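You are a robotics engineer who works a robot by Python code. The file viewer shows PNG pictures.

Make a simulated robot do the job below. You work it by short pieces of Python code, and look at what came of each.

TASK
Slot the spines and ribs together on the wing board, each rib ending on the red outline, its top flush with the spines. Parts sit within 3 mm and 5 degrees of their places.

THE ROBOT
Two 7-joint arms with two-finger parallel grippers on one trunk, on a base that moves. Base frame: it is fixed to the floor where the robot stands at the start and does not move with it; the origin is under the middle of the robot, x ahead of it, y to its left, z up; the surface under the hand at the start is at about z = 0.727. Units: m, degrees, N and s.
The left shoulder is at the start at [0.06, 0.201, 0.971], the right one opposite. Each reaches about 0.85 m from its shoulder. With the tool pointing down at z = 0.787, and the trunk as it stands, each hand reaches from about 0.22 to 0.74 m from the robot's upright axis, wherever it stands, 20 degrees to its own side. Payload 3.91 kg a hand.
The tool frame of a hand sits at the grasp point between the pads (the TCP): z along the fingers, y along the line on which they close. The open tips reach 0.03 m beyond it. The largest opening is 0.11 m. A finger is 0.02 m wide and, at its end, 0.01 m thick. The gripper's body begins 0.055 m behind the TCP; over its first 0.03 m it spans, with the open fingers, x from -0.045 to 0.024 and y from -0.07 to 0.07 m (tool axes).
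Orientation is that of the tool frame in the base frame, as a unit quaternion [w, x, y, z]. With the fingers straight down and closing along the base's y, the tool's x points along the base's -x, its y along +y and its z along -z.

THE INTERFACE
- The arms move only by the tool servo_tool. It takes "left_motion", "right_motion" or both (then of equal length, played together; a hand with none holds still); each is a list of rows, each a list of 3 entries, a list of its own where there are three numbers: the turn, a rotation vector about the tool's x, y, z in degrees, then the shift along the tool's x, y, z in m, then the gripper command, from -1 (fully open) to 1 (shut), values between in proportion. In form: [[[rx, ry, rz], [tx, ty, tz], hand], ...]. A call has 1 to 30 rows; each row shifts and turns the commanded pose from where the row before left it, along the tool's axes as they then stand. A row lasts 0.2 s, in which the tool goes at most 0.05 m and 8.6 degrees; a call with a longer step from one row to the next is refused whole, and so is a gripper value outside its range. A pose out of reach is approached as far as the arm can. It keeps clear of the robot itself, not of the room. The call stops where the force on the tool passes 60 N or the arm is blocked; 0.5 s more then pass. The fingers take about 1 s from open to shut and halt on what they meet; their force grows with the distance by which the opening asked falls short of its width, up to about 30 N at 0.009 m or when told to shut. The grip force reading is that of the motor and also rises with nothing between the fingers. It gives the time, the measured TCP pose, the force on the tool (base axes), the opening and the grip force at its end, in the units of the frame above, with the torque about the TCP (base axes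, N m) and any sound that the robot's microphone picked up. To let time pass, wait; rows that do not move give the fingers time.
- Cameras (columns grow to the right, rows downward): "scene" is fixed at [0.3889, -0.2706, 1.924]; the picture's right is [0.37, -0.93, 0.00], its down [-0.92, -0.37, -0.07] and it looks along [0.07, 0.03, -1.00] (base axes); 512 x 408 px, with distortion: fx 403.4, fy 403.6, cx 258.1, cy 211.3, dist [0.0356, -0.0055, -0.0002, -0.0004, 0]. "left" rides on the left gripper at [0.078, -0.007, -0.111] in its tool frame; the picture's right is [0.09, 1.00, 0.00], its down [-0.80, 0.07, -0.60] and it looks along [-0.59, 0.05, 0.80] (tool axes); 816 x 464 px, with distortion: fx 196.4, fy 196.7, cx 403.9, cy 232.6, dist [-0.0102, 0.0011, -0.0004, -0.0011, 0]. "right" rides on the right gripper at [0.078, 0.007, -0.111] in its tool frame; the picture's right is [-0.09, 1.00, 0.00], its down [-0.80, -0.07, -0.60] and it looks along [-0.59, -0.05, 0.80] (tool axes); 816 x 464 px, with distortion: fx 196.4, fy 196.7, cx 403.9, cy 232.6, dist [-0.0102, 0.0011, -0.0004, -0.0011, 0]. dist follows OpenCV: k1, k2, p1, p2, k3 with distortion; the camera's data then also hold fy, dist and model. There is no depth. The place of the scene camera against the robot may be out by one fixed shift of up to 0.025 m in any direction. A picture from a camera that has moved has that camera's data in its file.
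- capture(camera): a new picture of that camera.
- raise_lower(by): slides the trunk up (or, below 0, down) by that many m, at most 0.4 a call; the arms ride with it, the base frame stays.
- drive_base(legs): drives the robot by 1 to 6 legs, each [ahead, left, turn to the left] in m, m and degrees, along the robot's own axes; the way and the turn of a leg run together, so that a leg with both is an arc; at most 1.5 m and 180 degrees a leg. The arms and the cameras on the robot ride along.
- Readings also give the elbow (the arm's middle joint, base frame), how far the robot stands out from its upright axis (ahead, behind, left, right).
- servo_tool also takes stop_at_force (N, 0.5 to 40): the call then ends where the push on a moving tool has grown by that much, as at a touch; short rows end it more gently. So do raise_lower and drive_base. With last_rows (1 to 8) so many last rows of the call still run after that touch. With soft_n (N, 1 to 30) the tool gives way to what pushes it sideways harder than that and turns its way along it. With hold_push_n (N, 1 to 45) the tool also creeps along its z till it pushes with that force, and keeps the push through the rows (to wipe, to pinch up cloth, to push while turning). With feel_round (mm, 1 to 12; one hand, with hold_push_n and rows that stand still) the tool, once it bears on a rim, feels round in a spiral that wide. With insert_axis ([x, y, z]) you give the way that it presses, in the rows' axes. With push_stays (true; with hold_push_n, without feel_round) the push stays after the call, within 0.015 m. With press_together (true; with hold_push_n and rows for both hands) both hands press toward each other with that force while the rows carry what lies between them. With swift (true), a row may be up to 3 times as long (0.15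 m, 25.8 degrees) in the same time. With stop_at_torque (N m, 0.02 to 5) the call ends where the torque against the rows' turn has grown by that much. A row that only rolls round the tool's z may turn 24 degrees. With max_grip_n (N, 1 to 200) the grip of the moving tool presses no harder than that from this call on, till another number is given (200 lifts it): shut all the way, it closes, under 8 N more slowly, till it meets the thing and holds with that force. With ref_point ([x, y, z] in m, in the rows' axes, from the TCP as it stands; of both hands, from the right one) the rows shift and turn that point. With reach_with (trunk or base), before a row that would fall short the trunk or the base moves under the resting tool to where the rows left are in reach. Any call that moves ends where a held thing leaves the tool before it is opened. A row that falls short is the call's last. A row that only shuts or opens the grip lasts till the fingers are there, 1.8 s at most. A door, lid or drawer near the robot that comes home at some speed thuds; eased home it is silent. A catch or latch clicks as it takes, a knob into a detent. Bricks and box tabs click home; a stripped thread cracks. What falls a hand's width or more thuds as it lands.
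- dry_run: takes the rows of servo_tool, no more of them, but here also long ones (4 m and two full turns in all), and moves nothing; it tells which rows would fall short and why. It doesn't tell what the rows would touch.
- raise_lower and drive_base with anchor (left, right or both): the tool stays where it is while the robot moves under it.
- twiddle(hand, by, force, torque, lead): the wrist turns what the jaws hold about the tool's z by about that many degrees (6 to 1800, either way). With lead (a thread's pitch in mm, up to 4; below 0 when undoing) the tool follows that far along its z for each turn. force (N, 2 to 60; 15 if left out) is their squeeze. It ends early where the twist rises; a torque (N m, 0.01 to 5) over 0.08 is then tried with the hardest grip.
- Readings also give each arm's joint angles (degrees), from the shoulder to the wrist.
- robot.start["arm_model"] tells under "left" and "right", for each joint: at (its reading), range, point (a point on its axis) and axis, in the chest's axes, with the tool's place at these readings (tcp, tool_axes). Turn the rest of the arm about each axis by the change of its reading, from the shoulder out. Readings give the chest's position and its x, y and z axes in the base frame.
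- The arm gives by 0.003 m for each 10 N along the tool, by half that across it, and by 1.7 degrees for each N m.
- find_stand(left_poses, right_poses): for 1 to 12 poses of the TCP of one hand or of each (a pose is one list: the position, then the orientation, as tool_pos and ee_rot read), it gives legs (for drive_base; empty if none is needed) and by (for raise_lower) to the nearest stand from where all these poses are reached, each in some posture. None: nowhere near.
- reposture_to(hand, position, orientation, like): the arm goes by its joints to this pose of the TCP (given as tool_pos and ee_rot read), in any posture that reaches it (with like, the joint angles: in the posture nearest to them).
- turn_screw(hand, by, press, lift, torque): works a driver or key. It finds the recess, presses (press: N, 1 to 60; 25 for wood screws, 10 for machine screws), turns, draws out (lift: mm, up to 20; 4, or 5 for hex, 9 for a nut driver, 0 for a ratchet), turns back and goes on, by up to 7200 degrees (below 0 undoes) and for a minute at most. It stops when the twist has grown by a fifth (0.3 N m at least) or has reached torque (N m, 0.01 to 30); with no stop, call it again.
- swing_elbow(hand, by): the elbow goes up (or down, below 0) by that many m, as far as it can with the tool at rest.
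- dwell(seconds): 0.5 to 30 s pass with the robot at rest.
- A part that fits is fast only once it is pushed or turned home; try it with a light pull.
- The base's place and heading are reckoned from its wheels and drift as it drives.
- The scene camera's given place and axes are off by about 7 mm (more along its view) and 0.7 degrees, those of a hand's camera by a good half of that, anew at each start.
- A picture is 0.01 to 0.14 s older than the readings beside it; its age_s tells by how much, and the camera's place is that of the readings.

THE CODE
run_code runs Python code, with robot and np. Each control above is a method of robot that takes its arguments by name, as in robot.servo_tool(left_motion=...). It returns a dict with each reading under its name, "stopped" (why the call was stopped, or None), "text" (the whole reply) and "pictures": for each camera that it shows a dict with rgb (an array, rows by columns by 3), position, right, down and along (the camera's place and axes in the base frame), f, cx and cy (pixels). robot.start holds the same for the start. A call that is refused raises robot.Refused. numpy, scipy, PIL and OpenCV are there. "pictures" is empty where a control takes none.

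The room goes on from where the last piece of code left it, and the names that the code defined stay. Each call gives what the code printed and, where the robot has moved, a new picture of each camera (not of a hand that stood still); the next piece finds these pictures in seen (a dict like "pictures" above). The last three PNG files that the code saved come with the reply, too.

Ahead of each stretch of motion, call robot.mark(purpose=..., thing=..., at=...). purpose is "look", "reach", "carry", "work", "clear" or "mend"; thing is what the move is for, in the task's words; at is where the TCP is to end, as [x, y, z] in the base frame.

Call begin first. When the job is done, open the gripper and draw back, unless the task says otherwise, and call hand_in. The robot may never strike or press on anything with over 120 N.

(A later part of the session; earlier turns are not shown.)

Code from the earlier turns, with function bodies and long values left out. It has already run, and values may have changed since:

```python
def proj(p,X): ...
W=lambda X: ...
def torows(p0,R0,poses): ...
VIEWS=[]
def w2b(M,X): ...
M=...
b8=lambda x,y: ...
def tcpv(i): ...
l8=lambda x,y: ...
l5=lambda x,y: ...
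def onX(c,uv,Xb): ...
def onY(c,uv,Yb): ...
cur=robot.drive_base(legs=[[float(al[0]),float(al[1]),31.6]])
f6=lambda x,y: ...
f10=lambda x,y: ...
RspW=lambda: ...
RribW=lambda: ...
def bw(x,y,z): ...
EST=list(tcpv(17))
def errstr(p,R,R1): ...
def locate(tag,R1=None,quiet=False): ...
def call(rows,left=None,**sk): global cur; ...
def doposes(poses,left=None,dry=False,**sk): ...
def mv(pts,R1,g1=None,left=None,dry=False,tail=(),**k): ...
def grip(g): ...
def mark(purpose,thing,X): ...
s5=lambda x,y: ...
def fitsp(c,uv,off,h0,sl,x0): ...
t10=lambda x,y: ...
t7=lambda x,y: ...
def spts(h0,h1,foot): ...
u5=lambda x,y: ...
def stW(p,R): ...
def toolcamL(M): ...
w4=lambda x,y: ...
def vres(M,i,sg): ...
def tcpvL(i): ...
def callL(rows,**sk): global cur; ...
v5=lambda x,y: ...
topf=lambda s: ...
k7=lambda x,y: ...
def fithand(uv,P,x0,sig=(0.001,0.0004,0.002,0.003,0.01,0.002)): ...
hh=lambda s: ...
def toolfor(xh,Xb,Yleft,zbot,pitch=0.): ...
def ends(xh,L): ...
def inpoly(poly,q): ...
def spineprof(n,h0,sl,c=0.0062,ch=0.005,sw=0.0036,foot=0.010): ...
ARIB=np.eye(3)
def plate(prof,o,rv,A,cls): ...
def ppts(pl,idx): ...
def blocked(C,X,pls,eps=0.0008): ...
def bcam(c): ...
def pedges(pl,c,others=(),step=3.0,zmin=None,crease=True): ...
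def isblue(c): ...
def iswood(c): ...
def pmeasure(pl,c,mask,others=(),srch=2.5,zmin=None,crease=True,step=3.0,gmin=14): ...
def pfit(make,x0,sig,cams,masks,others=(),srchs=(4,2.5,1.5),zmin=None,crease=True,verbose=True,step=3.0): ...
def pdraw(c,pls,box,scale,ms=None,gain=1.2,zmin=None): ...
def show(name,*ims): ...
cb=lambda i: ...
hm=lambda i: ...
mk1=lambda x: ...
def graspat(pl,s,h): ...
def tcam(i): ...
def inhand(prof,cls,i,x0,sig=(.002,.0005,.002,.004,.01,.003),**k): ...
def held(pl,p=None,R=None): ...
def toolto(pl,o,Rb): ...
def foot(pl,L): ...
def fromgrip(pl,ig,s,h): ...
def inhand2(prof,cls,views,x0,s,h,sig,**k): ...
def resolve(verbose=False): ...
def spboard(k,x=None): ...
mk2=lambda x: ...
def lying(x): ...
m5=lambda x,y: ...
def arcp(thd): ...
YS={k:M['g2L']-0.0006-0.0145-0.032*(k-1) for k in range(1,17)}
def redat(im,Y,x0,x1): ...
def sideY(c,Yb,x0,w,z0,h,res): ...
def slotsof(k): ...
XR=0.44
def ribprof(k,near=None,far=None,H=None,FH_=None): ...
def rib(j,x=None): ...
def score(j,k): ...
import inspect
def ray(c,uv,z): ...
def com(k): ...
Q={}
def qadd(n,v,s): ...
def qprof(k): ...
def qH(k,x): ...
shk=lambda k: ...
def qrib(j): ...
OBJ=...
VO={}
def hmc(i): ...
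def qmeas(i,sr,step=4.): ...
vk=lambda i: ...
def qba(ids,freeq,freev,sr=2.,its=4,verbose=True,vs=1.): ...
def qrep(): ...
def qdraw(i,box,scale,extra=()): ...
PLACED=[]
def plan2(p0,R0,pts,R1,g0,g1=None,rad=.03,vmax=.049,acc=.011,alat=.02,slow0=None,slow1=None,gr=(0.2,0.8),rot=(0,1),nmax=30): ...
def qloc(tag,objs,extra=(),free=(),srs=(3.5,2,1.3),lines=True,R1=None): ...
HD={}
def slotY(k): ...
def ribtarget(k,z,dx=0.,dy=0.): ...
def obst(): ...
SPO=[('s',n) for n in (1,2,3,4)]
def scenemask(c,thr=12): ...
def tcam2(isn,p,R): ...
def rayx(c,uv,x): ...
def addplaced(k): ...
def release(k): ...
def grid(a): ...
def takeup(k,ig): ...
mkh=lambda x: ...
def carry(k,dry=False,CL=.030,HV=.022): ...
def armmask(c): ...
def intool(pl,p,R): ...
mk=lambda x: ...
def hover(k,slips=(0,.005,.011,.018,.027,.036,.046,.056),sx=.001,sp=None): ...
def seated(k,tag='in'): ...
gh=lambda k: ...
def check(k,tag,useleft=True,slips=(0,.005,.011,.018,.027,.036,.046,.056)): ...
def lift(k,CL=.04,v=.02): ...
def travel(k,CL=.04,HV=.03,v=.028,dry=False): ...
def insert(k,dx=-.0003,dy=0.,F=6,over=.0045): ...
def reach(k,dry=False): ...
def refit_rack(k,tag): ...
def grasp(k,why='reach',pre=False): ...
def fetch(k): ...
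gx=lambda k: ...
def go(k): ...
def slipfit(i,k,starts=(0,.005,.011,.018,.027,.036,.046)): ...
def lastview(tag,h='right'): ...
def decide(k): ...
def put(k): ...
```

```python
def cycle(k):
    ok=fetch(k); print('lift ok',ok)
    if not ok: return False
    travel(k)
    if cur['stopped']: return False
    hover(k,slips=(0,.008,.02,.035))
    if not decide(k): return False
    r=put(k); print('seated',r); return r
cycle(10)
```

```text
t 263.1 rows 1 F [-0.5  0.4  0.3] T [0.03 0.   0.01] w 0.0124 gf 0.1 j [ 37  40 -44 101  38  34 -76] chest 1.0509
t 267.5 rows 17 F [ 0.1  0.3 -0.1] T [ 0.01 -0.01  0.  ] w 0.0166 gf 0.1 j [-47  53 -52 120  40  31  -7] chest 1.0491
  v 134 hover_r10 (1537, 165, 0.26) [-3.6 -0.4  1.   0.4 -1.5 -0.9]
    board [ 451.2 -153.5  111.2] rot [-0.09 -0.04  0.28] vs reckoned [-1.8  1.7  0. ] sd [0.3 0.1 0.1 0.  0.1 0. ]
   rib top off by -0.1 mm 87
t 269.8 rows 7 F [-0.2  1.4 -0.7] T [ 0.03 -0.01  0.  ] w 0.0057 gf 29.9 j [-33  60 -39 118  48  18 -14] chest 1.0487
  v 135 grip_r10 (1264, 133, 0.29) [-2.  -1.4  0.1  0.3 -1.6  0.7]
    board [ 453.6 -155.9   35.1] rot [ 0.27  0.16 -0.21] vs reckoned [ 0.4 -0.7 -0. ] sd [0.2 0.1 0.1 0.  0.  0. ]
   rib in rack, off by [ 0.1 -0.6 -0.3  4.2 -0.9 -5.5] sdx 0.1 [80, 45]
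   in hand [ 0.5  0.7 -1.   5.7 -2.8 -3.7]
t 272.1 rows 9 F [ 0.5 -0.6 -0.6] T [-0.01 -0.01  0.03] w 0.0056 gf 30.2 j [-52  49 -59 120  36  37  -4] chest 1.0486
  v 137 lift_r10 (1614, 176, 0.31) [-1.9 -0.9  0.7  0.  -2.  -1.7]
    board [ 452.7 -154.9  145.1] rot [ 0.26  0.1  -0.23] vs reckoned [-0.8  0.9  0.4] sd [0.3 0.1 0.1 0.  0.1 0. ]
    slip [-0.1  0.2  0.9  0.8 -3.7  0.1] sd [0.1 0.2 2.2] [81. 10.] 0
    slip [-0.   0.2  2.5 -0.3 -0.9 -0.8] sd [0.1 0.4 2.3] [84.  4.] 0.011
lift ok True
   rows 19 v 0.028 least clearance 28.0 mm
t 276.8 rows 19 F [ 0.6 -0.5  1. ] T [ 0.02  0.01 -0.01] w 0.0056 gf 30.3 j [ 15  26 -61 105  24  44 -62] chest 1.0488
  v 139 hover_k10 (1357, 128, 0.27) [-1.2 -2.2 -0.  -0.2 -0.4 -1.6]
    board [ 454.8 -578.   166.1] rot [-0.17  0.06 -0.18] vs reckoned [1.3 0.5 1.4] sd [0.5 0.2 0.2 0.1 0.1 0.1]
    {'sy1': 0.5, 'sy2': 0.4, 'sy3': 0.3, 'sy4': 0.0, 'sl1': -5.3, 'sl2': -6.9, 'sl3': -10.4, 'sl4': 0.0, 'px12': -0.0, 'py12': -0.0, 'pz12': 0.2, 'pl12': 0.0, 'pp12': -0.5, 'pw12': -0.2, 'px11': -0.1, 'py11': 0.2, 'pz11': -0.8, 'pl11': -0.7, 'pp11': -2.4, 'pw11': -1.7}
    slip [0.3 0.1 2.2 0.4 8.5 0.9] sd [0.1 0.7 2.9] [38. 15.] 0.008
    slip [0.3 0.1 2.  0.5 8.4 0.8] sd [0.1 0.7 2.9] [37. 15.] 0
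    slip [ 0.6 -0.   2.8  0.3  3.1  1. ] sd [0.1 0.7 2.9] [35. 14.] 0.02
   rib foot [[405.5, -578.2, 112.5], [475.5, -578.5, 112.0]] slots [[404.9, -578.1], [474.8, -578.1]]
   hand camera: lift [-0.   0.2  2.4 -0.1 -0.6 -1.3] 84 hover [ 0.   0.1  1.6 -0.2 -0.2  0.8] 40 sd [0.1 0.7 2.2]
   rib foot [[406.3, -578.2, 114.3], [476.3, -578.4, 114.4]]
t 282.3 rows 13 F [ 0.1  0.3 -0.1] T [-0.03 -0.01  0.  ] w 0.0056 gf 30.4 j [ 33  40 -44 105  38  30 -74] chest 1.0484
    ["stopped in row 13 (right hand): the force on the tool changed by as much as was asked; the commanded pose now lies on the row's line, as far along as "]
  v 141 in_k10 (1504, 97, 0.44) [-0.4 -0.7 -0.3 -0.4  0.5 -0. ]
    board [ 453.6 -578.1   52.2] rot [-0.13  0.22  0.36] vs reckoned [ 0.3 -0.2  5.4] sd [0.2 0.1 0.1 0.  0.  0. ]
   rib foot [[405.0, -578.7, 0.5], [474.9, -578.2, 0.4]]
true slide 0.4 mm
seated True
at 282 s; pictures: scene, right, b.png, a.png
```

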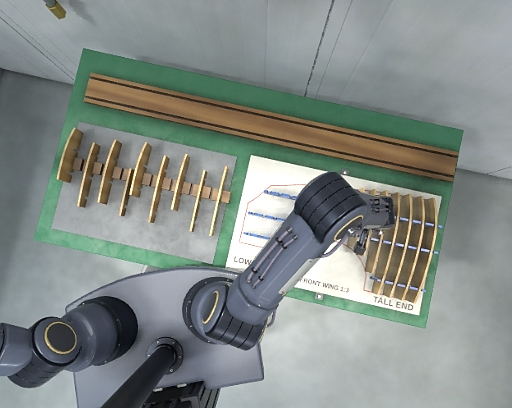

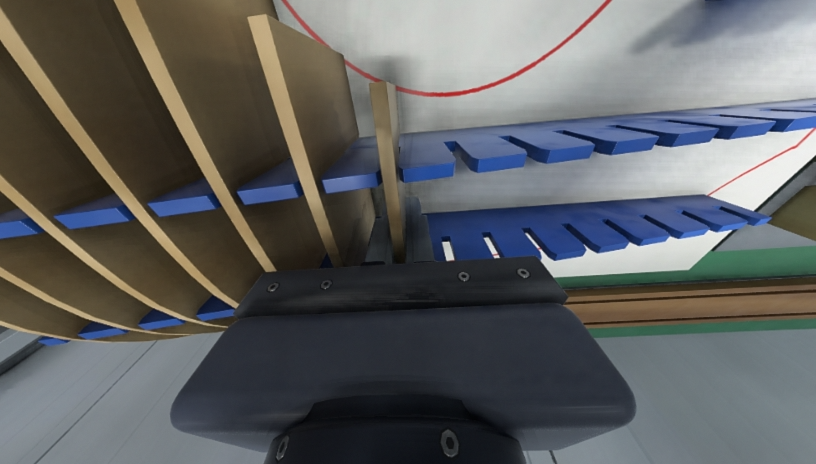

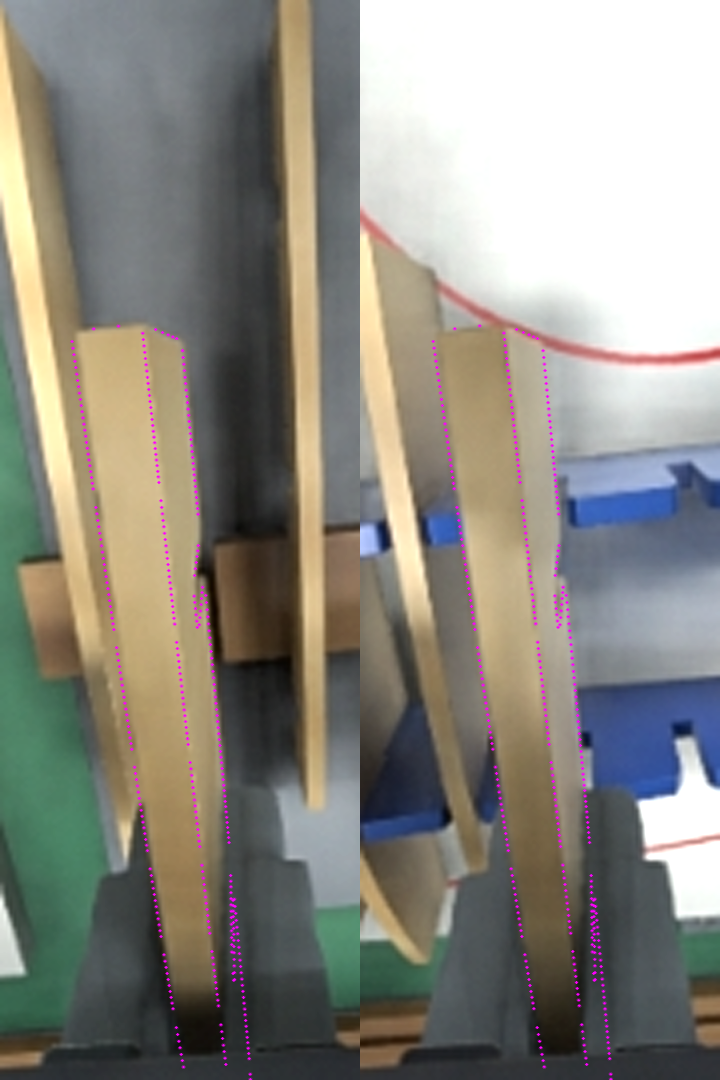

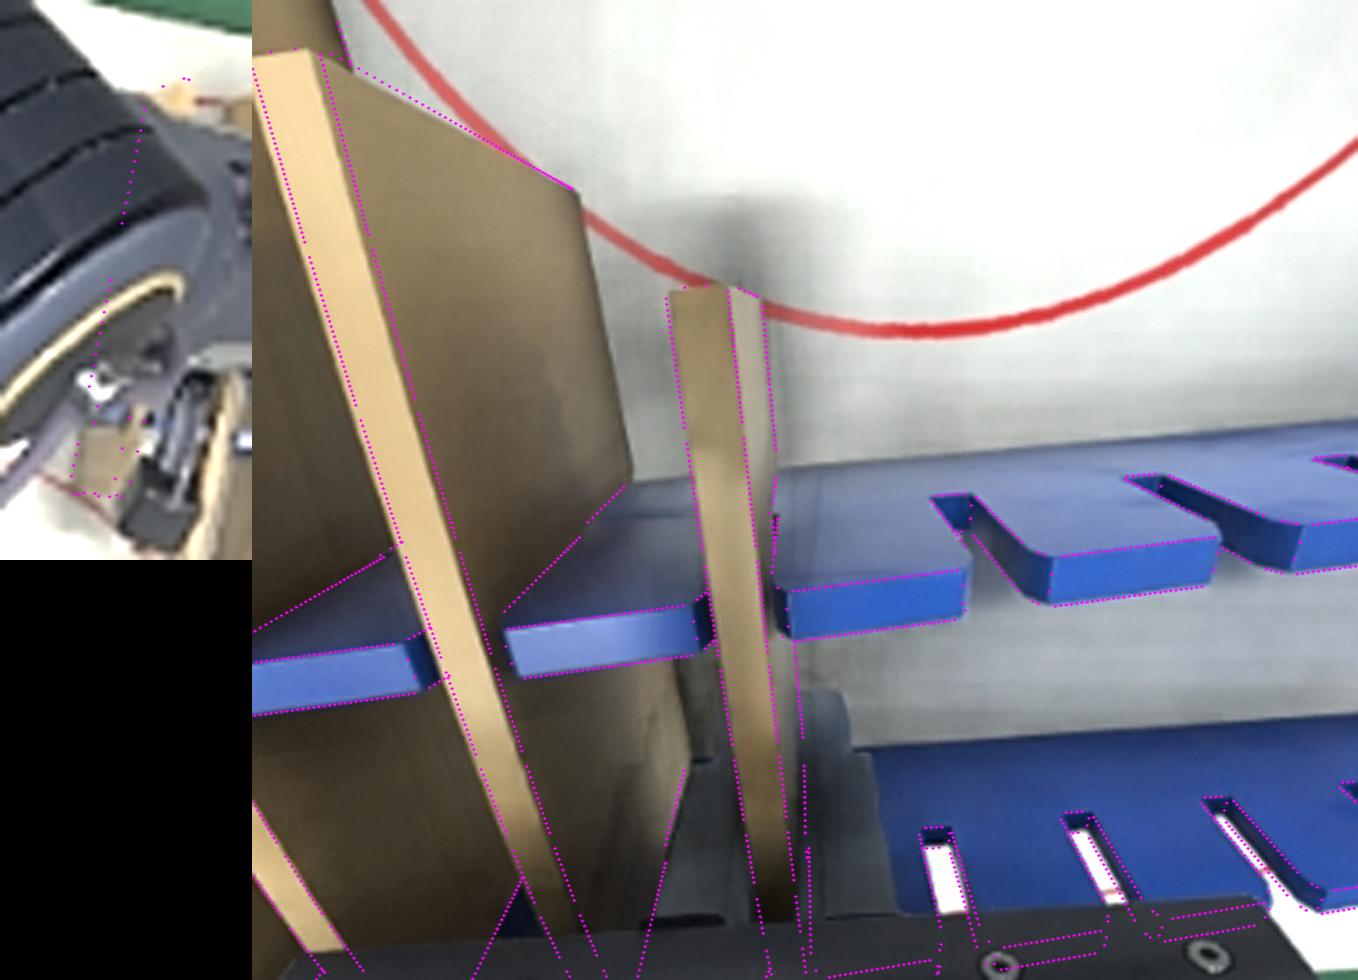

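```python
def addplaced(k):
    for a,s_ in (('px',.0007),('py',.0004),('pz',.0015),('pl',.008),('pp',.008),('pw',.004)): qadd(a+str(k),0.,s_)
    OBJ[('p',k)]=((lambda k=k:plate(qprof(k),[XR+Q['px%d'%k],YS[k]+(Q['sy1']+Q['sy2'])/2+Q['py%d'%k],Q['pz%d'%k]],[Q['pl%d'%k],Q['pp%d'%k],Q['pw%d'%k]],ARIB,'wood')),[a+str(k) for a in('px','py','pz','pl','pp','pw')]+['sy1','sy2']+shk(k))
    if k not in PLACED: PLACED.append(k)
for k in list(PLACED): addplaced(k)
cycle(9)
```

```text
t 283.1 rows 1 F [-0.5  0.2  0.1] T [ 0.03 -0.01 -0.01] w 0.0134 gf 0.0 j [ 33  40 -44 105  38  30 -74] chest 1.0485
t 288.3 rows 21 F [ 1.1  0.3 -0.6] T [ 0.01 -0.01  0.01] w 0.0175 gf 0.1 j [-60  73 -51  89  43  50  22] chest 1.0491
  v 143 hover_r9 (1212, 95, 0.2) [ 0.3  1.2  0.5 -0.1 -1.1 -0.8]
    board [454.   55.9 107.7] rot [ 0.04 -0.02 -0.22] vs reckoned [1.  0.6 1.4] sd [0.3 0.1 0.1 0.  0.1 0. ]
   rib top off by -0.1 mm 74
t 290.3 rows 6 F [0.1 0.5 0.4] T [0.04 0.   0.  ] w 0.0055 gf 29.8 j [-55  80 -45  87  46  42  20] chest 1.0491
  v 144 grip_r9 (1128, 38, 0.22) [-0.4  0.4  1.2  0.1 -0.3 -0.5]
    board [452.2  55.   35.9] rot [-0.07  0.02  0.28] vs reckoned [-0.7 -0.3  1.1] sd [0.3 0.1 0.1 0.  0.  0. ]
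   rib in rack, off by [ 0.2 -0.4 -0.4  0.4 -0.   6.5] sdx 0.1 [63, 45]
   in hand [-0.7  0.3  2.3  0.4 -0.4  6.4]
t 292.6 rows 9 F [ 0.4  0.4 -0.2] T [-0.    0.03  0.  ] w 0.0055 gf 29.8 j [-62  69 -54  89  40  55  24] chest 1.0486
  v 146 lift_r9 (1109, 123, 0.21) [ 1.7 -0.4 -0.9  0.6  0.3 -1.3]
    board [453.3  54.4 145.7] rot [-0.1   0.11  0.28] vs reckoned [ 1.1 -0.6  0.3] sd [0.4 0.2 0.1 0.1 0.1 0.1]
    slip [-0.1  0.3  0.3  0.1  0.6  1.3] sd [0.1 0.1 1.2] [72. 99.] 0
    slip [-0.3 -0.1  5.1 -4.1  3.4  0.4] sd [0.1 0.1 1.7] [60. 61.] 0.005
lift ok True
   rows 26 v 0.028 least clearance 28.6 mm
t 298.2 rows 26 F [ 0.3 -0.7 -0.9] T [-0.03 -0.    0.01] w 0.0055 gf 29.9 j [ 10  26 -63 110  23  40 -59] chest 1.0493
  v 148 hover_k9 (1502, 126, 0.28) [-3.4 -0.2  1.8 -1.4 -0.9 -1.2]
    board [ 450.1 -548.1  157.4] rot [ 0.12 -0.06 -0.19] vs reckoned [-2.3 -2.3 -3.3] sd [0.5 0.2 0.2 0.1 0.1 0.1]
    {'sy1': -0.2, 'sy2': -0.7, 'sy3': -0.1, 'sy4': 0.0, 'sl1': -21.2, 'sl2': -17.6, 'sl3': -7.6, 'sl4': 0.0, 'px11': -0.5, 'py11': 0.0, 'pz11': -0.2, 'pl11': 4.4, 'pp11': -2.7, 'pw11': 0.2, 'px10': -0.4, 'py10': -0.2, 'pz10': -0.2, 'pl10': 3.8, 'pp10': -0.7, 'pw10': 2.0}
    slip [ 0.1  0.1  2.1  0.2 10.3  1.1] sd [0.1 0.9 2.7] [30.  9.] 0
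    slip [ 0.1  0.1  2.6  0.3 10.7  1.1] sd [0.1 0.9 2.8] [29.  8.] 0.008
    slip [ 0.5 -0.   3.4  0.5  4.   0.8] sd [0.4 0.9 6.9] [25.  9.] 0.02
   rib foot [[402.2, -548.0, 103.2], [472.1, -548.3, 102.5]] slots [[404.9, -547.2], [474.8, -546.7]]
   hand camera: lift [-0.1  0.2  1.1 -0.7  1.3  1.1] 72 hover [0.1 0.1 2.7 0.3 8.8 0.9] 28 sd [0.1 0.9 2.9]
   rib foot [[402.7, -548.0, 104.8], [472.7, -548.3, 104.9]]
t 303.3 rows 12 F [-0.5  0.5  0.3] T [ 0.03  0.   -0.01] w 0.0055 gf 29.9 j [ 29  39 -44 110  38  27 -71] chest 1.0497
    ["stopped in row 12 (right hand): the force on the tool changed by as much as was asked; the commanded pose now lies on the row's line, as far along as "]
  v 150 in_k9 (1546, 107, 0.55) [-7.1 -0.9  1.8 -0.3 -1.2 -1.2]
    board [ 451.5 -546.8   52.9] rot [ 0.09 -0.41 -0.17] vs reckoned [-0.4 -0.   5.4] sd [0.2 0.1 0.1 0.  0.  0. ]
   rib foot [[404.4, -546.7, 0.0], [474.4, -547.0, 0.5]]
true slide 0.4 mm
seated True
at 303 s; pictures: scene, right, b.png, a.png
```

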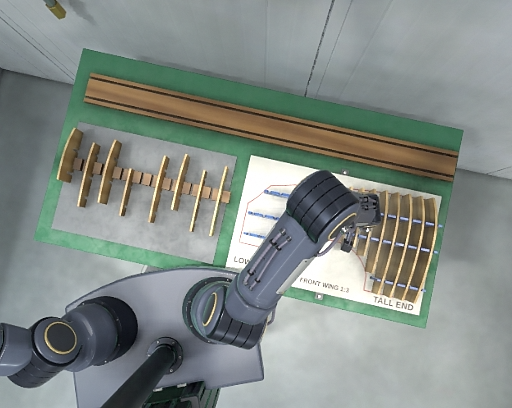

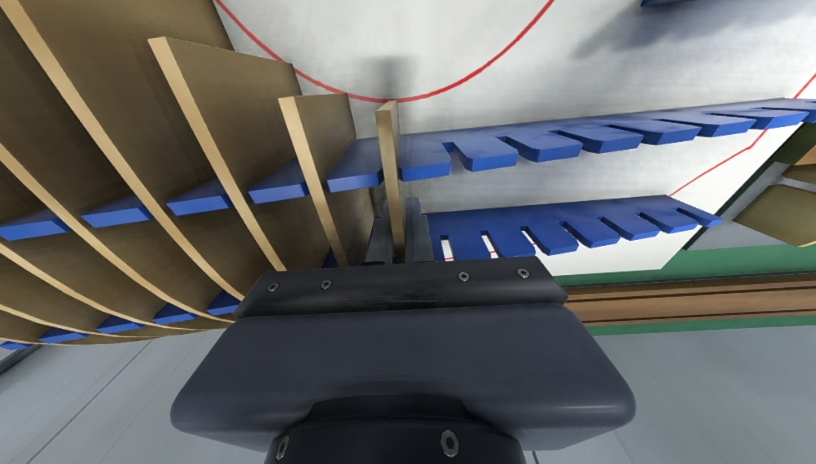

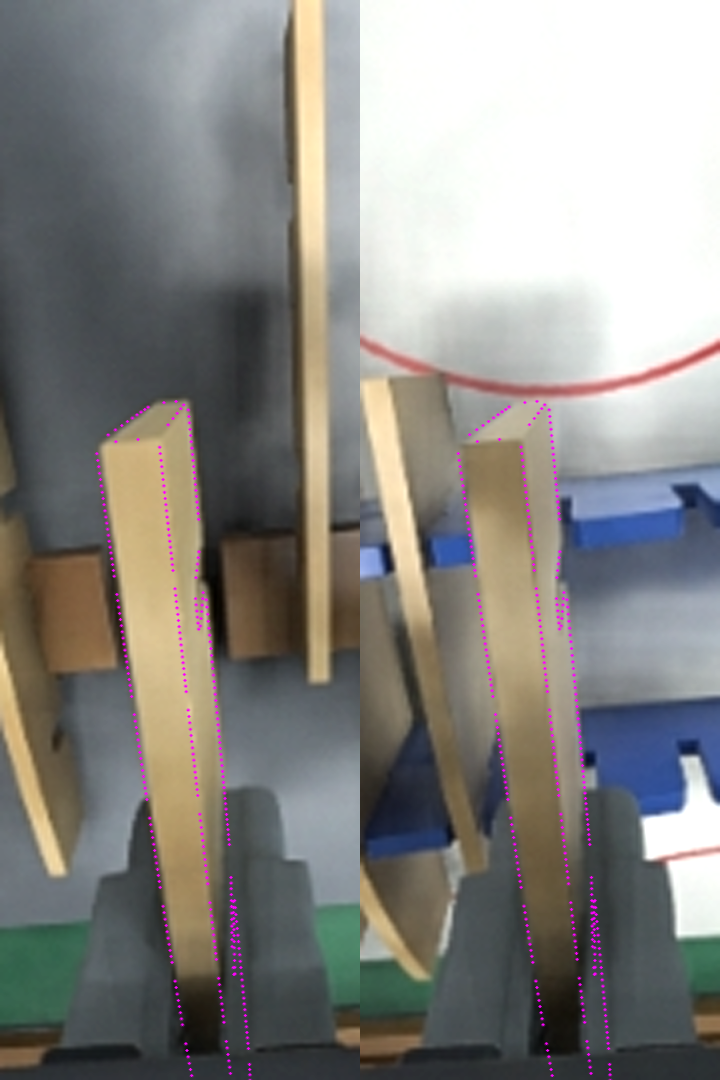

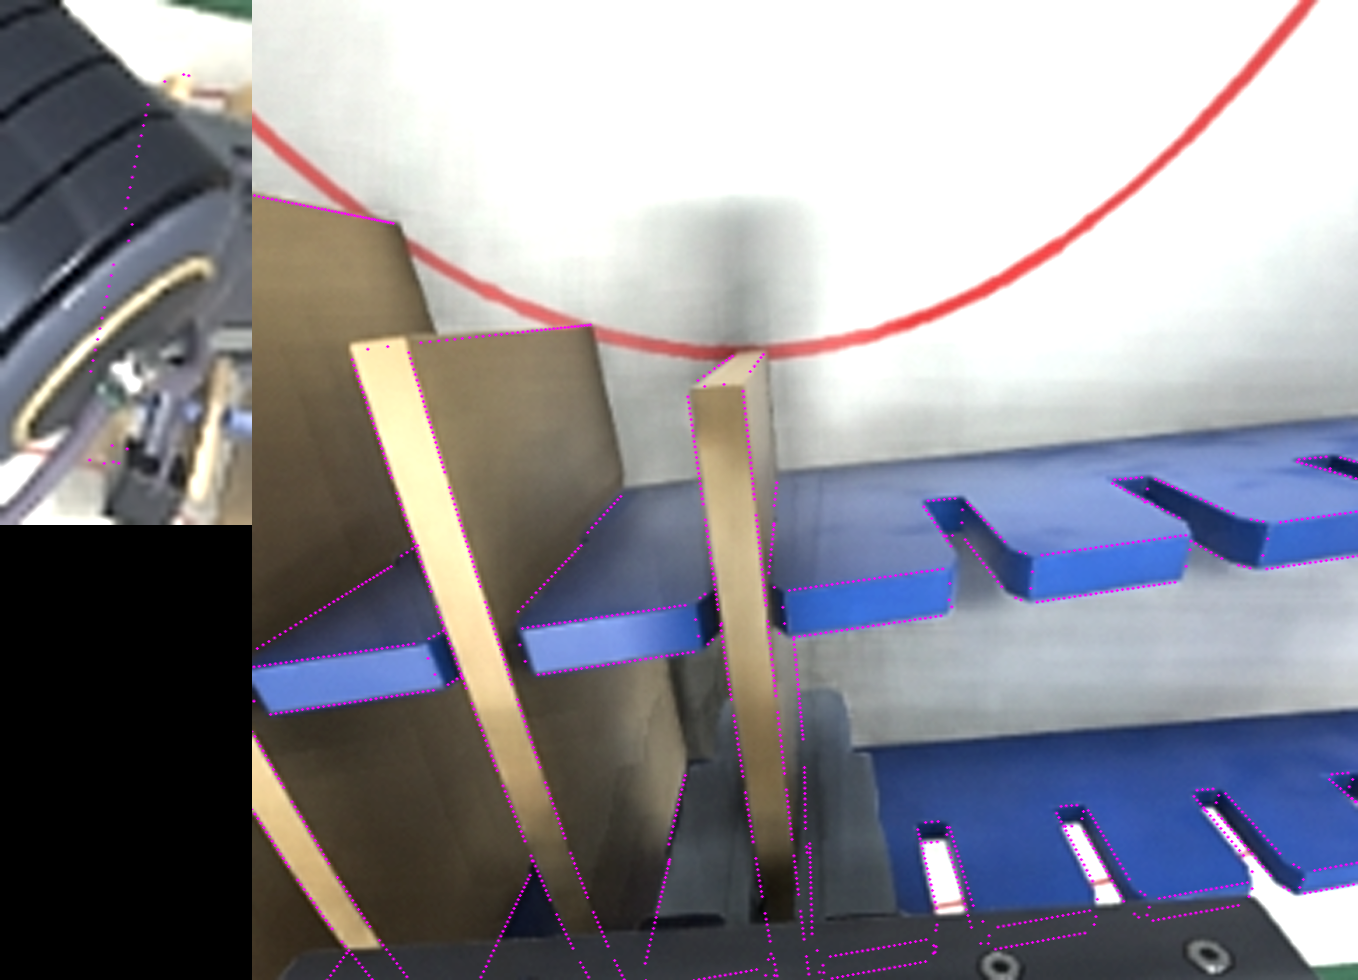

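```python
def seated(k,tag='in'):
    fr=[a+str(n) for a in('sy','sl') for n in (1,2,3)]
    i=qloc('%s_k%d'%(tag,k),SPO+[('p',q) for q in PLACED],extra=lambda:[held(HD['pl'])],free=fr)
    q=held(HD['pl']); print('   rib foot',[((q['o']+q['R']@[x_-XR,0,0])*1e3).round(1).tolist() for x_,_ in slotY(k)],{n:round(Q[n]*1e3,1) for n in fr})
    pls=[OBJ[o][0]() for o in VO[i]]+[q]
    show('a.png',pdraw(cb(i),pls,(200,0,616,280),3.3,zmin=0))
    return i
cycle(8)
```

```text
t 304.7 rows 1 F [-0.1  0.1  0.3] T [-0.   -0.01 -0.01] w 0.0134 gf 0.1 j [ 29  39 -44 110  38  26 -71] chest 1.0498
t 310.7 rows 24 F [-0.1  0.3 -0.4] T [ 0.03 -0.01 -0.03] w 0.0164 gf 0.0 j [-44 101 -53  13  40  84  59] chest 1.0512
  v 152 hover_r8 (704, 26, 0.22) [ 0.3 -2.4 -1.4  1.2  0.7 -0.8]
    board [449.9 269.  101.3] rot [-0.42  0.73  0.05] vs reckoned [-3.1  3.3 -0.1] sd [0.5 0.4 0.3 0.1 0.1 0.2]
   rib top off by -0.0 mm 59
t 312.7 rows 6 F [0.3 0.4 0.7] T [-0.02 -0.01  0.  ] w 0.0055 gf 30.5 j [-41 107 -53  10  38  78  60] chest 1.0512
  v 153 grip_r8 (625, 8, 0.25) [ 1.5 -2.5 -0.5  0.4 -1.3  0.5]
    board [453.7 265.8  34.5] rot [-0.04 -0.03 -0.  ] vs reckoned [ 1.   0.  -0.4] sd [0.5 0.4 0.4 0.1 0.1 0.1]
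   rib in rack, off by [-0.  -0.1 -0.8  1.7 -0.7 -3.1] sdx 0.1 [68, 21]
   in hand [ 1.  -0.   3.3  1.   0.5  0.6]
t 314.9 rows 9 F [-0.   1.  -0.6] T [-0.03 -0.   -0.04] w 0.0055 gf 30.1 j [-47  95 -51  19  37  84  58] chest 1.0512
  v 155 lift_r8 (672, 28, 0.19) [-0.2 -0.3 -0.6  2.4  0.3 -0.2]
    board [452.7 265.9 145.3] rot [ 0.16 -0.04  0.05] vs reckoned [-1.   0.   1.4] sd [0.6 0.4 0.3 0.1 0.2 0.2]
    slip [-0.   0.1  1.2  0.5 -0.6 -0.1] sd [0.1 0.3 2.8] [47. 39.] 0
    slip [-0.   0.1  1.3  0.6 -0.6 -0. ] sd [0.1 0.3 2.8] [48. 38.] 0.005
lift ok True
   rows 30 v 0.030 least clearance 28.4 mm
t 322.1 rows 30 F [ 0.3  0.  -0.7] T [ 0.01 -0.01  0.01] w 0.0055 gf 29.6 j [  5  26 -62 114  23  37 -56] chest 1.0491
  v 157 hover_k8 (1596, 111, 0.32) [-1.1 -0.1  1.9 -0.5  0.8 -0.4]
    board [ 455.5 -516.5  149.7] rot [ 0.5  -0.29  0.05] vs reckoned [ 1.5 -1.9 -4.7] sd [0.5 0.2 0.2 0.1 0.1 0.1]
    {'sy1': -0.3, 'sy2': -0.5, 'sy3': -0.2, 'sy4': 0.0, 'sl1': -6.4, 'sl2': -5.3, 'sl3': -9.1, 'sl4': 0.0, 'px10': -0.3, 'py10': -0.1, 'pz10': -0.1, 'pl10': 3.0, 'pp10': 0.6, 'pw10': 3.4, 'px9': 0.4, 'py9': 0.0, 'pz9': -0.4, 'pl9': -0.3, 'pp9': -2.9, 'pw9': -2.2}
    slip [ 0.7  0.2  2.6 -0.4 -0.4 -0.3] sd [0.1 0.8 2.9] [44.  5.] 0
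    slip [ 0.7  0.2  3.  -0.3 -0.1 -0.6] sd [0.1 0.8 2.9] [43.  5.] 0.008
    slip [ 0.7  0.1  3.6 -0.4  0.1 -0.5] sd [0.1 0.8 2.9] [41.  5.] 0.02
   rib foot [[406.0, -516.2, 95.7], [476.0, -516.1, 96.1]] slots [[404.9, -515.0], [474.8, -514.9]]
   hand camera: lift [-0.2 -0.1  4.  -2.1 -0.5  0.1] 62 hover [0.6 0.1 2.7 0.4 0.3 0.7] 44 sd [0.1 0.8 1.9]
   SLID [ 0.8  0.2 -1.3  2.5  0.8  0.6]
   rib foot [[405.9, -516.4, 99.7], [475.8, -516.3, 100.0]]
at 322 s; pictures: scene, right, a.png, b.png
```

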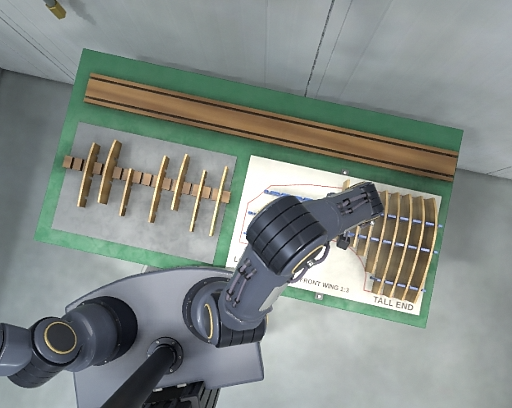

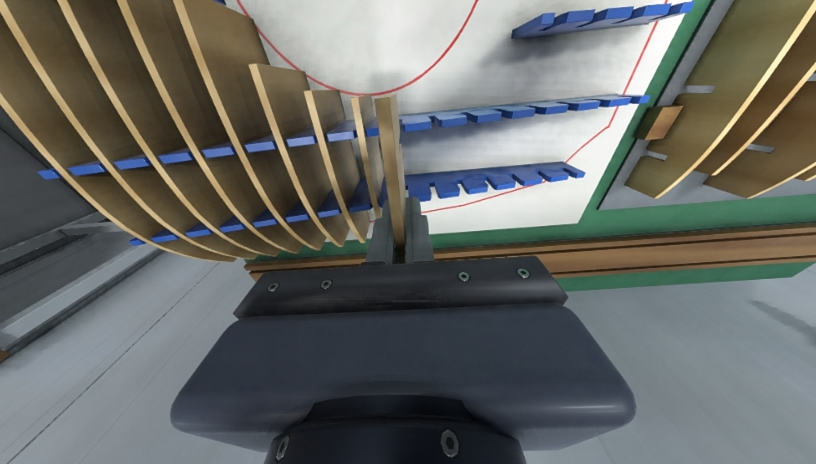

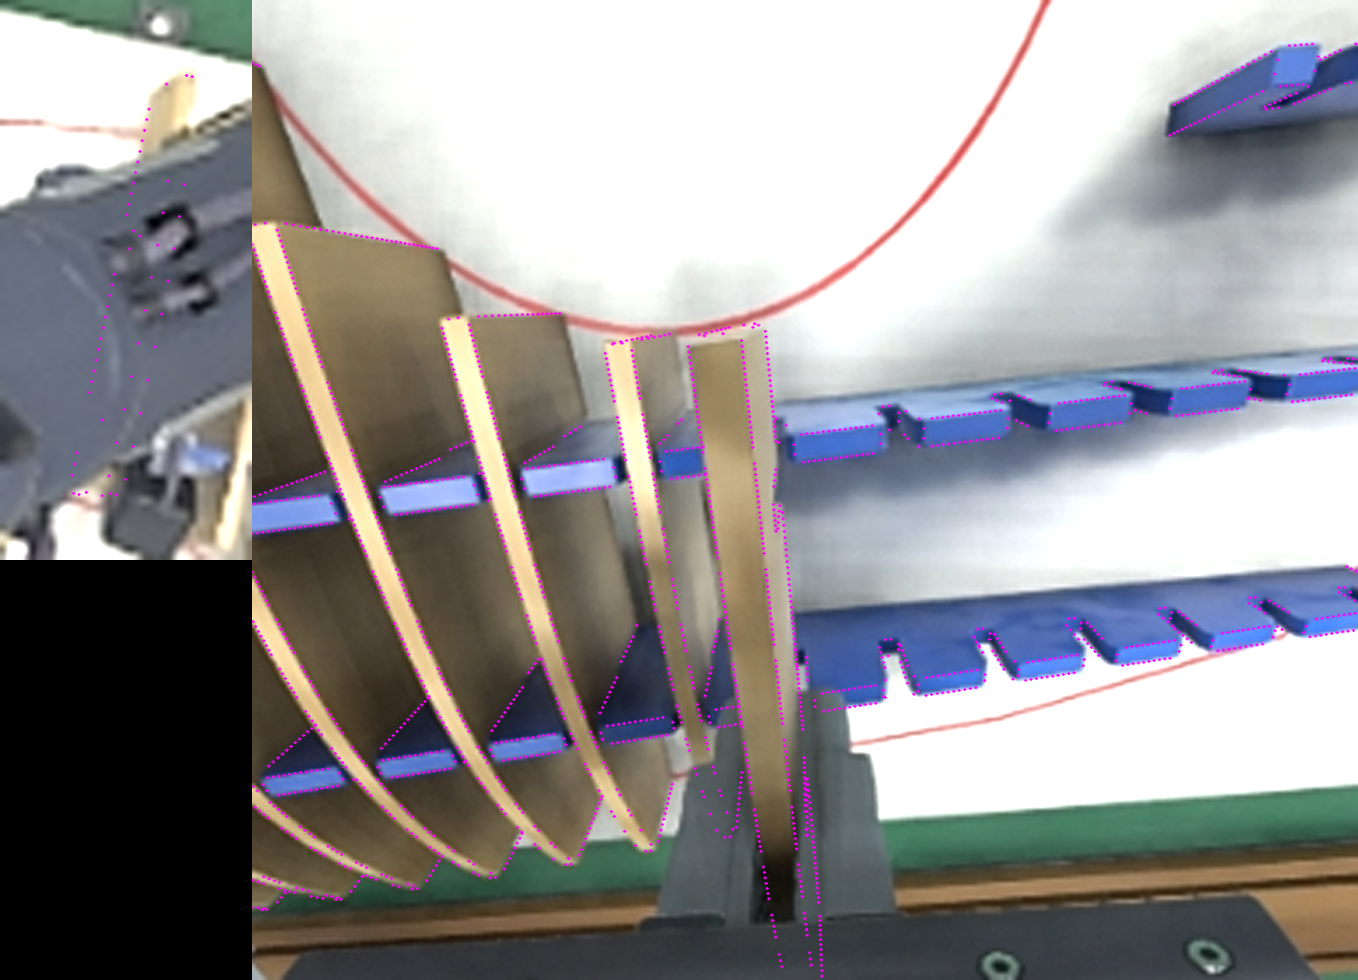

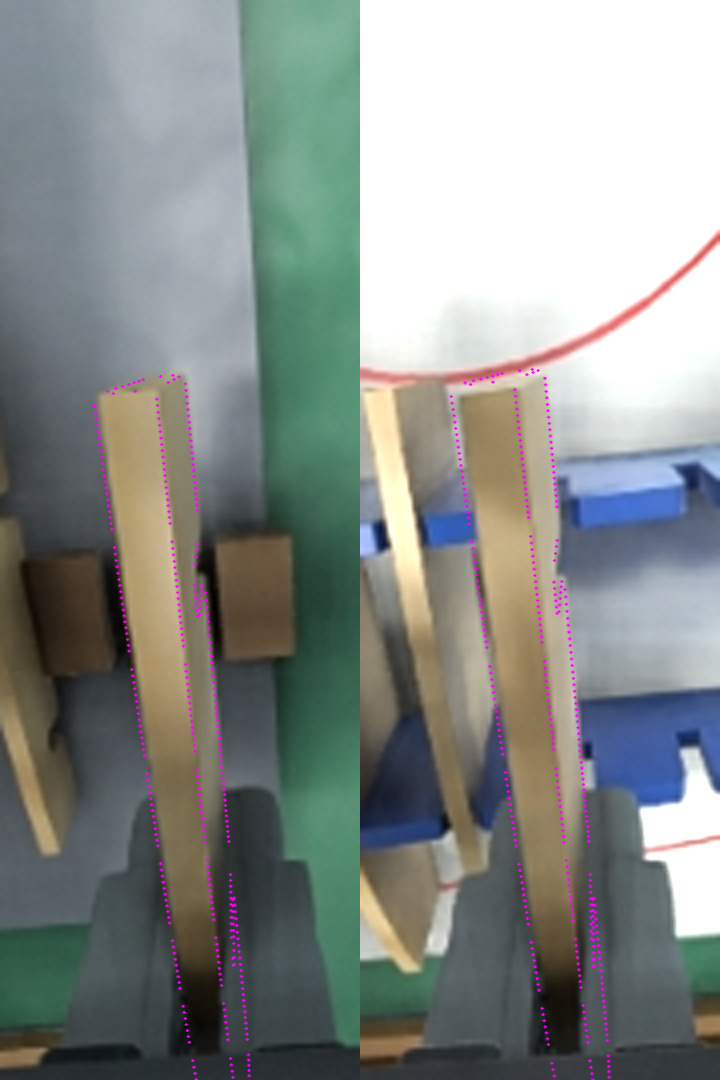

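```python
HD['x'][[0,2,4]]=HD['x0'][[0,2,4]]; HD['pl']=mkh(HD['x'])
exec(inspect.getsource(decide).replace('.0006','.0013'))
print(put(8))
```

```text
t 326.8 rows 11 F [ 1.2 -0.   1.1] T [-0.04  0.09 -0.04] w 0.0055 gf 29.6 j [ 24  38 -43 113  39  23 -69] chest 1.049
    ["stopped in row 11 (right hand): the force on the tool changed by as much as was asked; the commanded pose now lies on the row's line, as far along as "]
  v 159 in_k8 (1581, 116, 0.45) [-3.4  1.8  1.1 -0.1 -1.3 -0.6]
    board [ 453.9 -514.7   52.2] rot [-0.01 -0.33  0.11] vs reckoned [ 0.1 -0.   6. ] sd [0.3 0.1 0.1 0.  0.  0. ]
   rib foot [[405.1, -515.0, 0.8], [475.0, -514.9, 1.1]] {'sy1': -0.6, 'sy2': -0.8, 'sy3': 0.0, 'sl1': -7.4, 'sl2': -6.8, 'sl3': 0.0}
true slide 1.0 mm
True
at 327 s; pictures: scene, right, a.png
```

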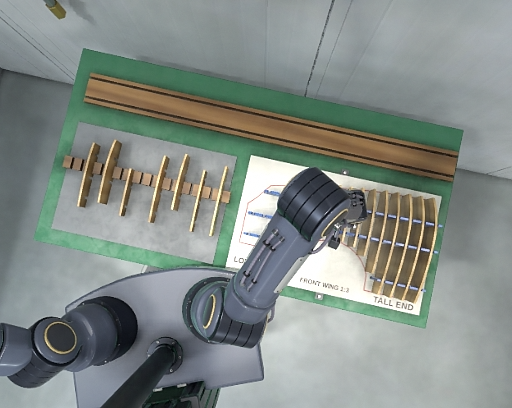

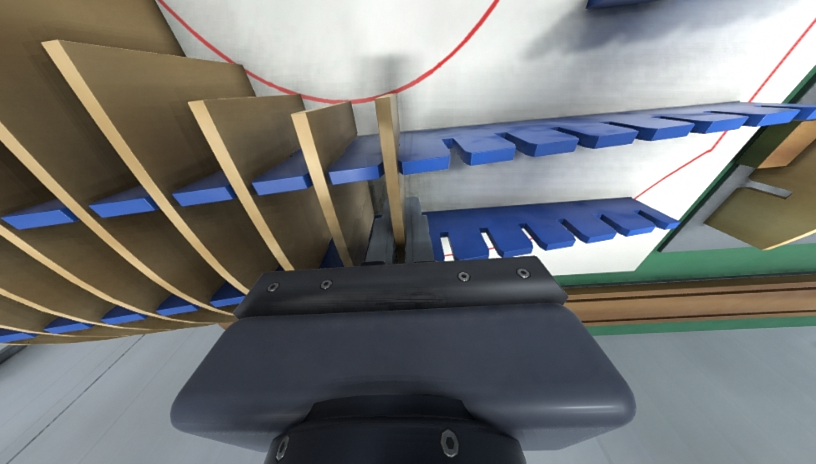

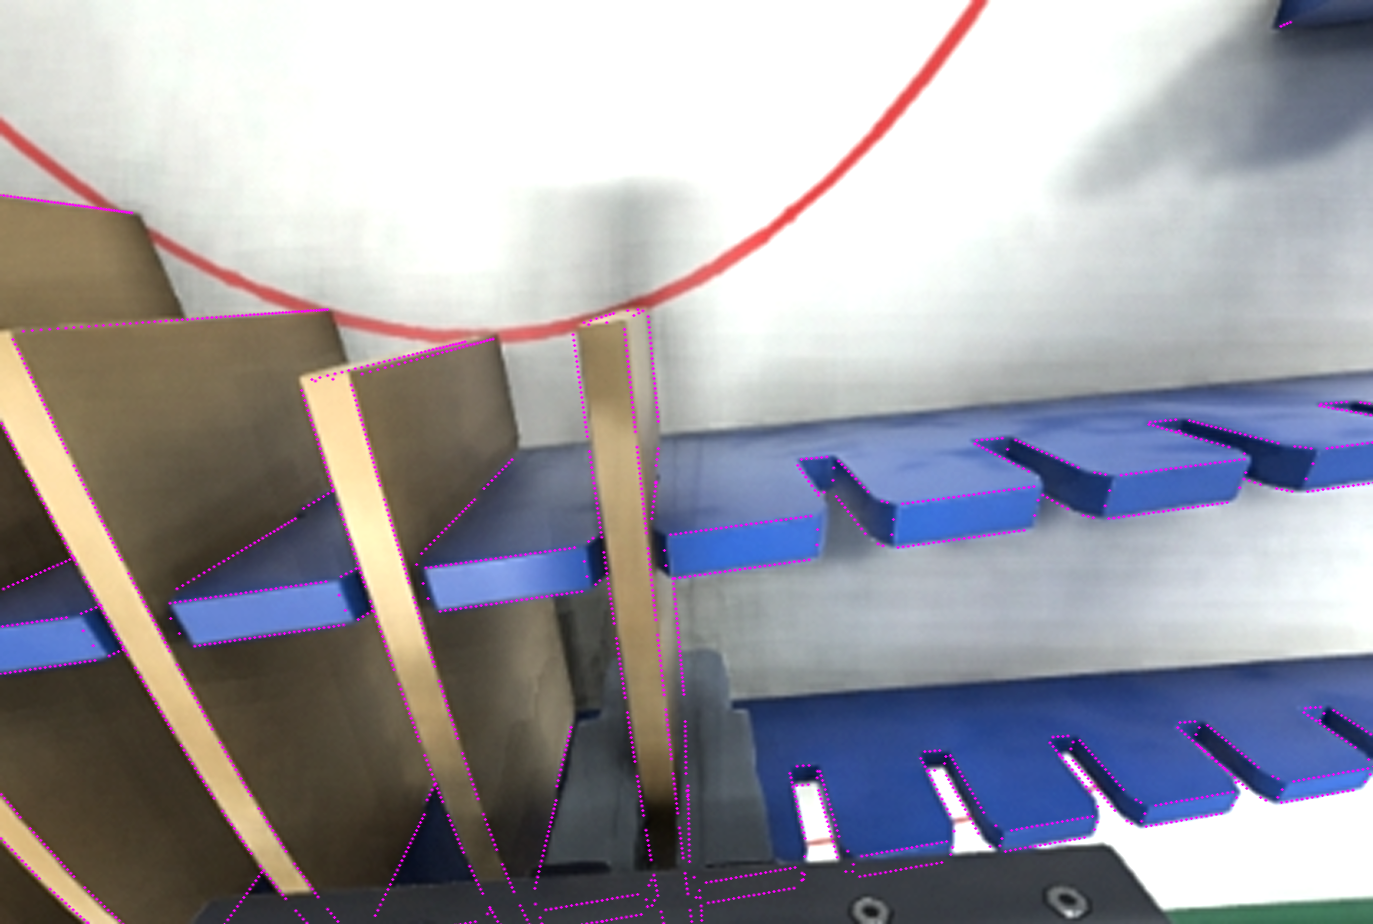

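```python
def insert(k,dx=-.0003,dy=0.,F=6,over=.0045):
    z0=held(HD['pl'])['o'][2]; p1,R1=ribtarget(k,0,dx,dy); zt=-over
    za=min(z0-.005,qH(k,.405)+.003); L=z0-zt
    ps=plan2(EST[0],EST[1],[p1+[0,0,za],p1+[0,0,zt]],R1,1.,rad=.004,vmax=.012,acc=.006,slow1=(.007,.004),rot=(0,min(1,(z0-za+.002)/L)))
    tx=robot.dry_run(right_motion=torows(EST[0],EST[1],ps))['text']; assert tx.startswith('every row'),tx
    mark('carry','rib %d'%k,p1); doposes(ps,stop_at_force=F)
def cycle(k):
    CL,HV=(.036,.025) if k>5 else (.028,.02)
    release(k+1); reach(k); grasp(k); lift(k,CL)
    if cur['stopped']: return False
    check(k,'lift',slips=(0,.006,.014,.024)); sl=HD['chk']-HD['x0']
    if not(abs(sl[2])<.004 and abs(sl[0])<.0015): return False
    travel(k,CL,HV)
    if cur['stopped']: return False
    hover(k,slips=(0,.008,.02))
    if not decide(k): return False
    r=put(k); print('seated',r); return r
cycle(7)
```

```text
t 327.7 rows 1 F [-0.8  0.5  1.3] T [0.05 0.02 0.01] w 0.0133 gf 0.1 j [ 24  38 -43 113  39  23 -69] chest 1.0491
t 331.6 rows 17 F [-0.2  1.2 -0.5] T [ 0.04 -0.02  0.  ] w 0.0174 gf 0.0 j [-55  63 -50 110  45  37   5] chest 1.0483
  v 160 hover_r7 (1260, 140, 0.34) [-1.6  1.2 -0.1  0.6 -0.5 -0. ]
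    board [444.2 -64.5  96.1] rot [-0.3   0.36 -0.02] vs reckoned [-1.   0.5 -0.5] sd [0.3 0.1 0.1 0.  0.1 0. ]
   rib top off by -0.1 mm 79
t 333.7 rows 6 F [-0.1 -1.4 -1. ] T [-0.03 -0.01  0.01] w 0.0053 gf 29.7 j [-47  70 -42 108  50  28   0] chest 1.048
  v 161 grip_r7 (977, 116, 0.23) [-0.6  0.3  0.8  0.6 -0.8 -0.1]
    board [445.9 -64.4  34. ] rot [ 0.06  0.04 -0.07] vs reckoned [ 0.5  0.6 -0.9] sd [0.2 0.1 0.1 0.  0.  0. ]
   rib in rack, off by [-0.3  0.1 -0.2 -8.5 -0.   1.2] sdx 0.1 [77, 77]
   in hand [ 0.5 -0.6  5.2  1.3 -0.8 -0.5]
t 336.5 rows 8 F [ 0.9 -0.3  0.2] T [ 0.01  0.03 -0.02] w 0.0053 gf 29.8 j [-58  60 -54 110  42  41   6] chest 1.0486
  v 163 lift_r7 (1312, 157, 0.33) [-2.1 -0.8  0.2 -0.   0.3 -0.9]
    board [446.3 -65.4 129.3] rot [ 0.15  0.08 -0.04] vs reckoned [ 0.3 -1.  -0. ] sd [0.3 0.1 0.1 0.  0.1 0.1]
    slip [ 0.4  0.3  0.2  1.1 -1.4 -1.4] sd [0.1 0.1 1.4] [76. 80.] 0
    slip [ 0.4 -0.2  4.7 -4.3 -9.8 -0.8] sd [0.1 0.2 2.1] [70. 37.] 0.006
   rows 19 v 0.028 least clearance 23.0 mm
t 340.8 rows 19 F [ 0.  -0.4  0.5] T [ 0.01 -0.01  0.03] w 0.0053 gf 30.0 j [ -2  27 -65 119  24  33 -53] chest 1.0487
  v 165 hover_k7 (1671, 109, 0.29) [-1.3  1.   1.8 -1.1  0.   0.2]
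    board [ 447.1 -483.4  143.9] rot [-0.19 -0.02  0.11] vs reckoned [ 1.3 -0.5  0. ] sd [0.4 0.2 0.2 0.1 0.1 0.1]
    {'sy1': -0.7, 'sy2': -0.7, 'sy3': -0.1, 'sy4': 0.0, 'sl1': -3.4, 'sl2': -3.2, 'sl3': -9.5, 'sl4': 1.1, 'px9': 0.3, 'py9': 0.0, 'pz9': -0.4, 'pl9': -0.7, 'pp9': -4.4, 'pw9': -0.9, 'px8': 0.2, 'py8': -0.1, 'pz8': -0.1, 'pl8': 2.6, 'pp8': 1.1, 'pw8': -0.0}
    slip [ 0.5 -0.   2.9  0.4  0.5 -1.9] sd [0.1 0.8 3.8] [48.  7.] 0.02
    slip [ 0.4  0.   2.4  1.1  0.2 -1.9] sd [0.1 0.9 3.8] [47.  7.] 0.008
    slip [ 0.4  0.   2.2  1.3 -0.1 -1.8] sd [0.1 0.9 3.8] [47.  7.] 0
   rib foot [[405.8, -484.0, 90.4], [475.7, -483.8, 90.4]] slots [[404.9, -483.2], [474.8, -483.2]]
   hand camera: lift [ 0.4  0.2  1.3  0.3 -0.5 -0.8] 76 hover [ 0.4 -0.1  3.   1.7 -0.1 -1.4] 48 sd [0.1 0.9 2. ]
   rib foot [[406.3, -484.0, 93.3], [476.2, -483.8, 93.3]]
t 345.5 rows 11 F [-0.1  1.1  0.4] T [ 0.03 -0.01 -0.02] w 0.0053 gf 29.7 j [ 21  37 -42 118  38  19 -65] chest 1.0485
    ["stopped in row 11 (right hand): the force on the tool changed by as much as was asked; the commanded pose now lies on the row's line, as far along as "]
  v 167 in_k7 (1490, 131, 0.39) [-1.3  0.   1.3 -0.7  0.4 -0.5]
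    board [ 446.1 -483.    50.6] rot [-0.11  0.02  0.02] vs reckoned [ 0.4 -0.1  5. ] sd [0.3 0.1 0.1 0.  0.  0. ]
   rib foot [[405.3, -483.4, -0.0], [475.2, -483.3, 0.0]] {'sy1': -0.7, 'sy2': -0.9, 'sy3': -0.5, 'sl1': -8.4, 'sl2': -6.0, 'sl3': -7.4}
true slide -0.0 mm
seated True
at 345 s; pictures: scene, right, b.png, a.png
```

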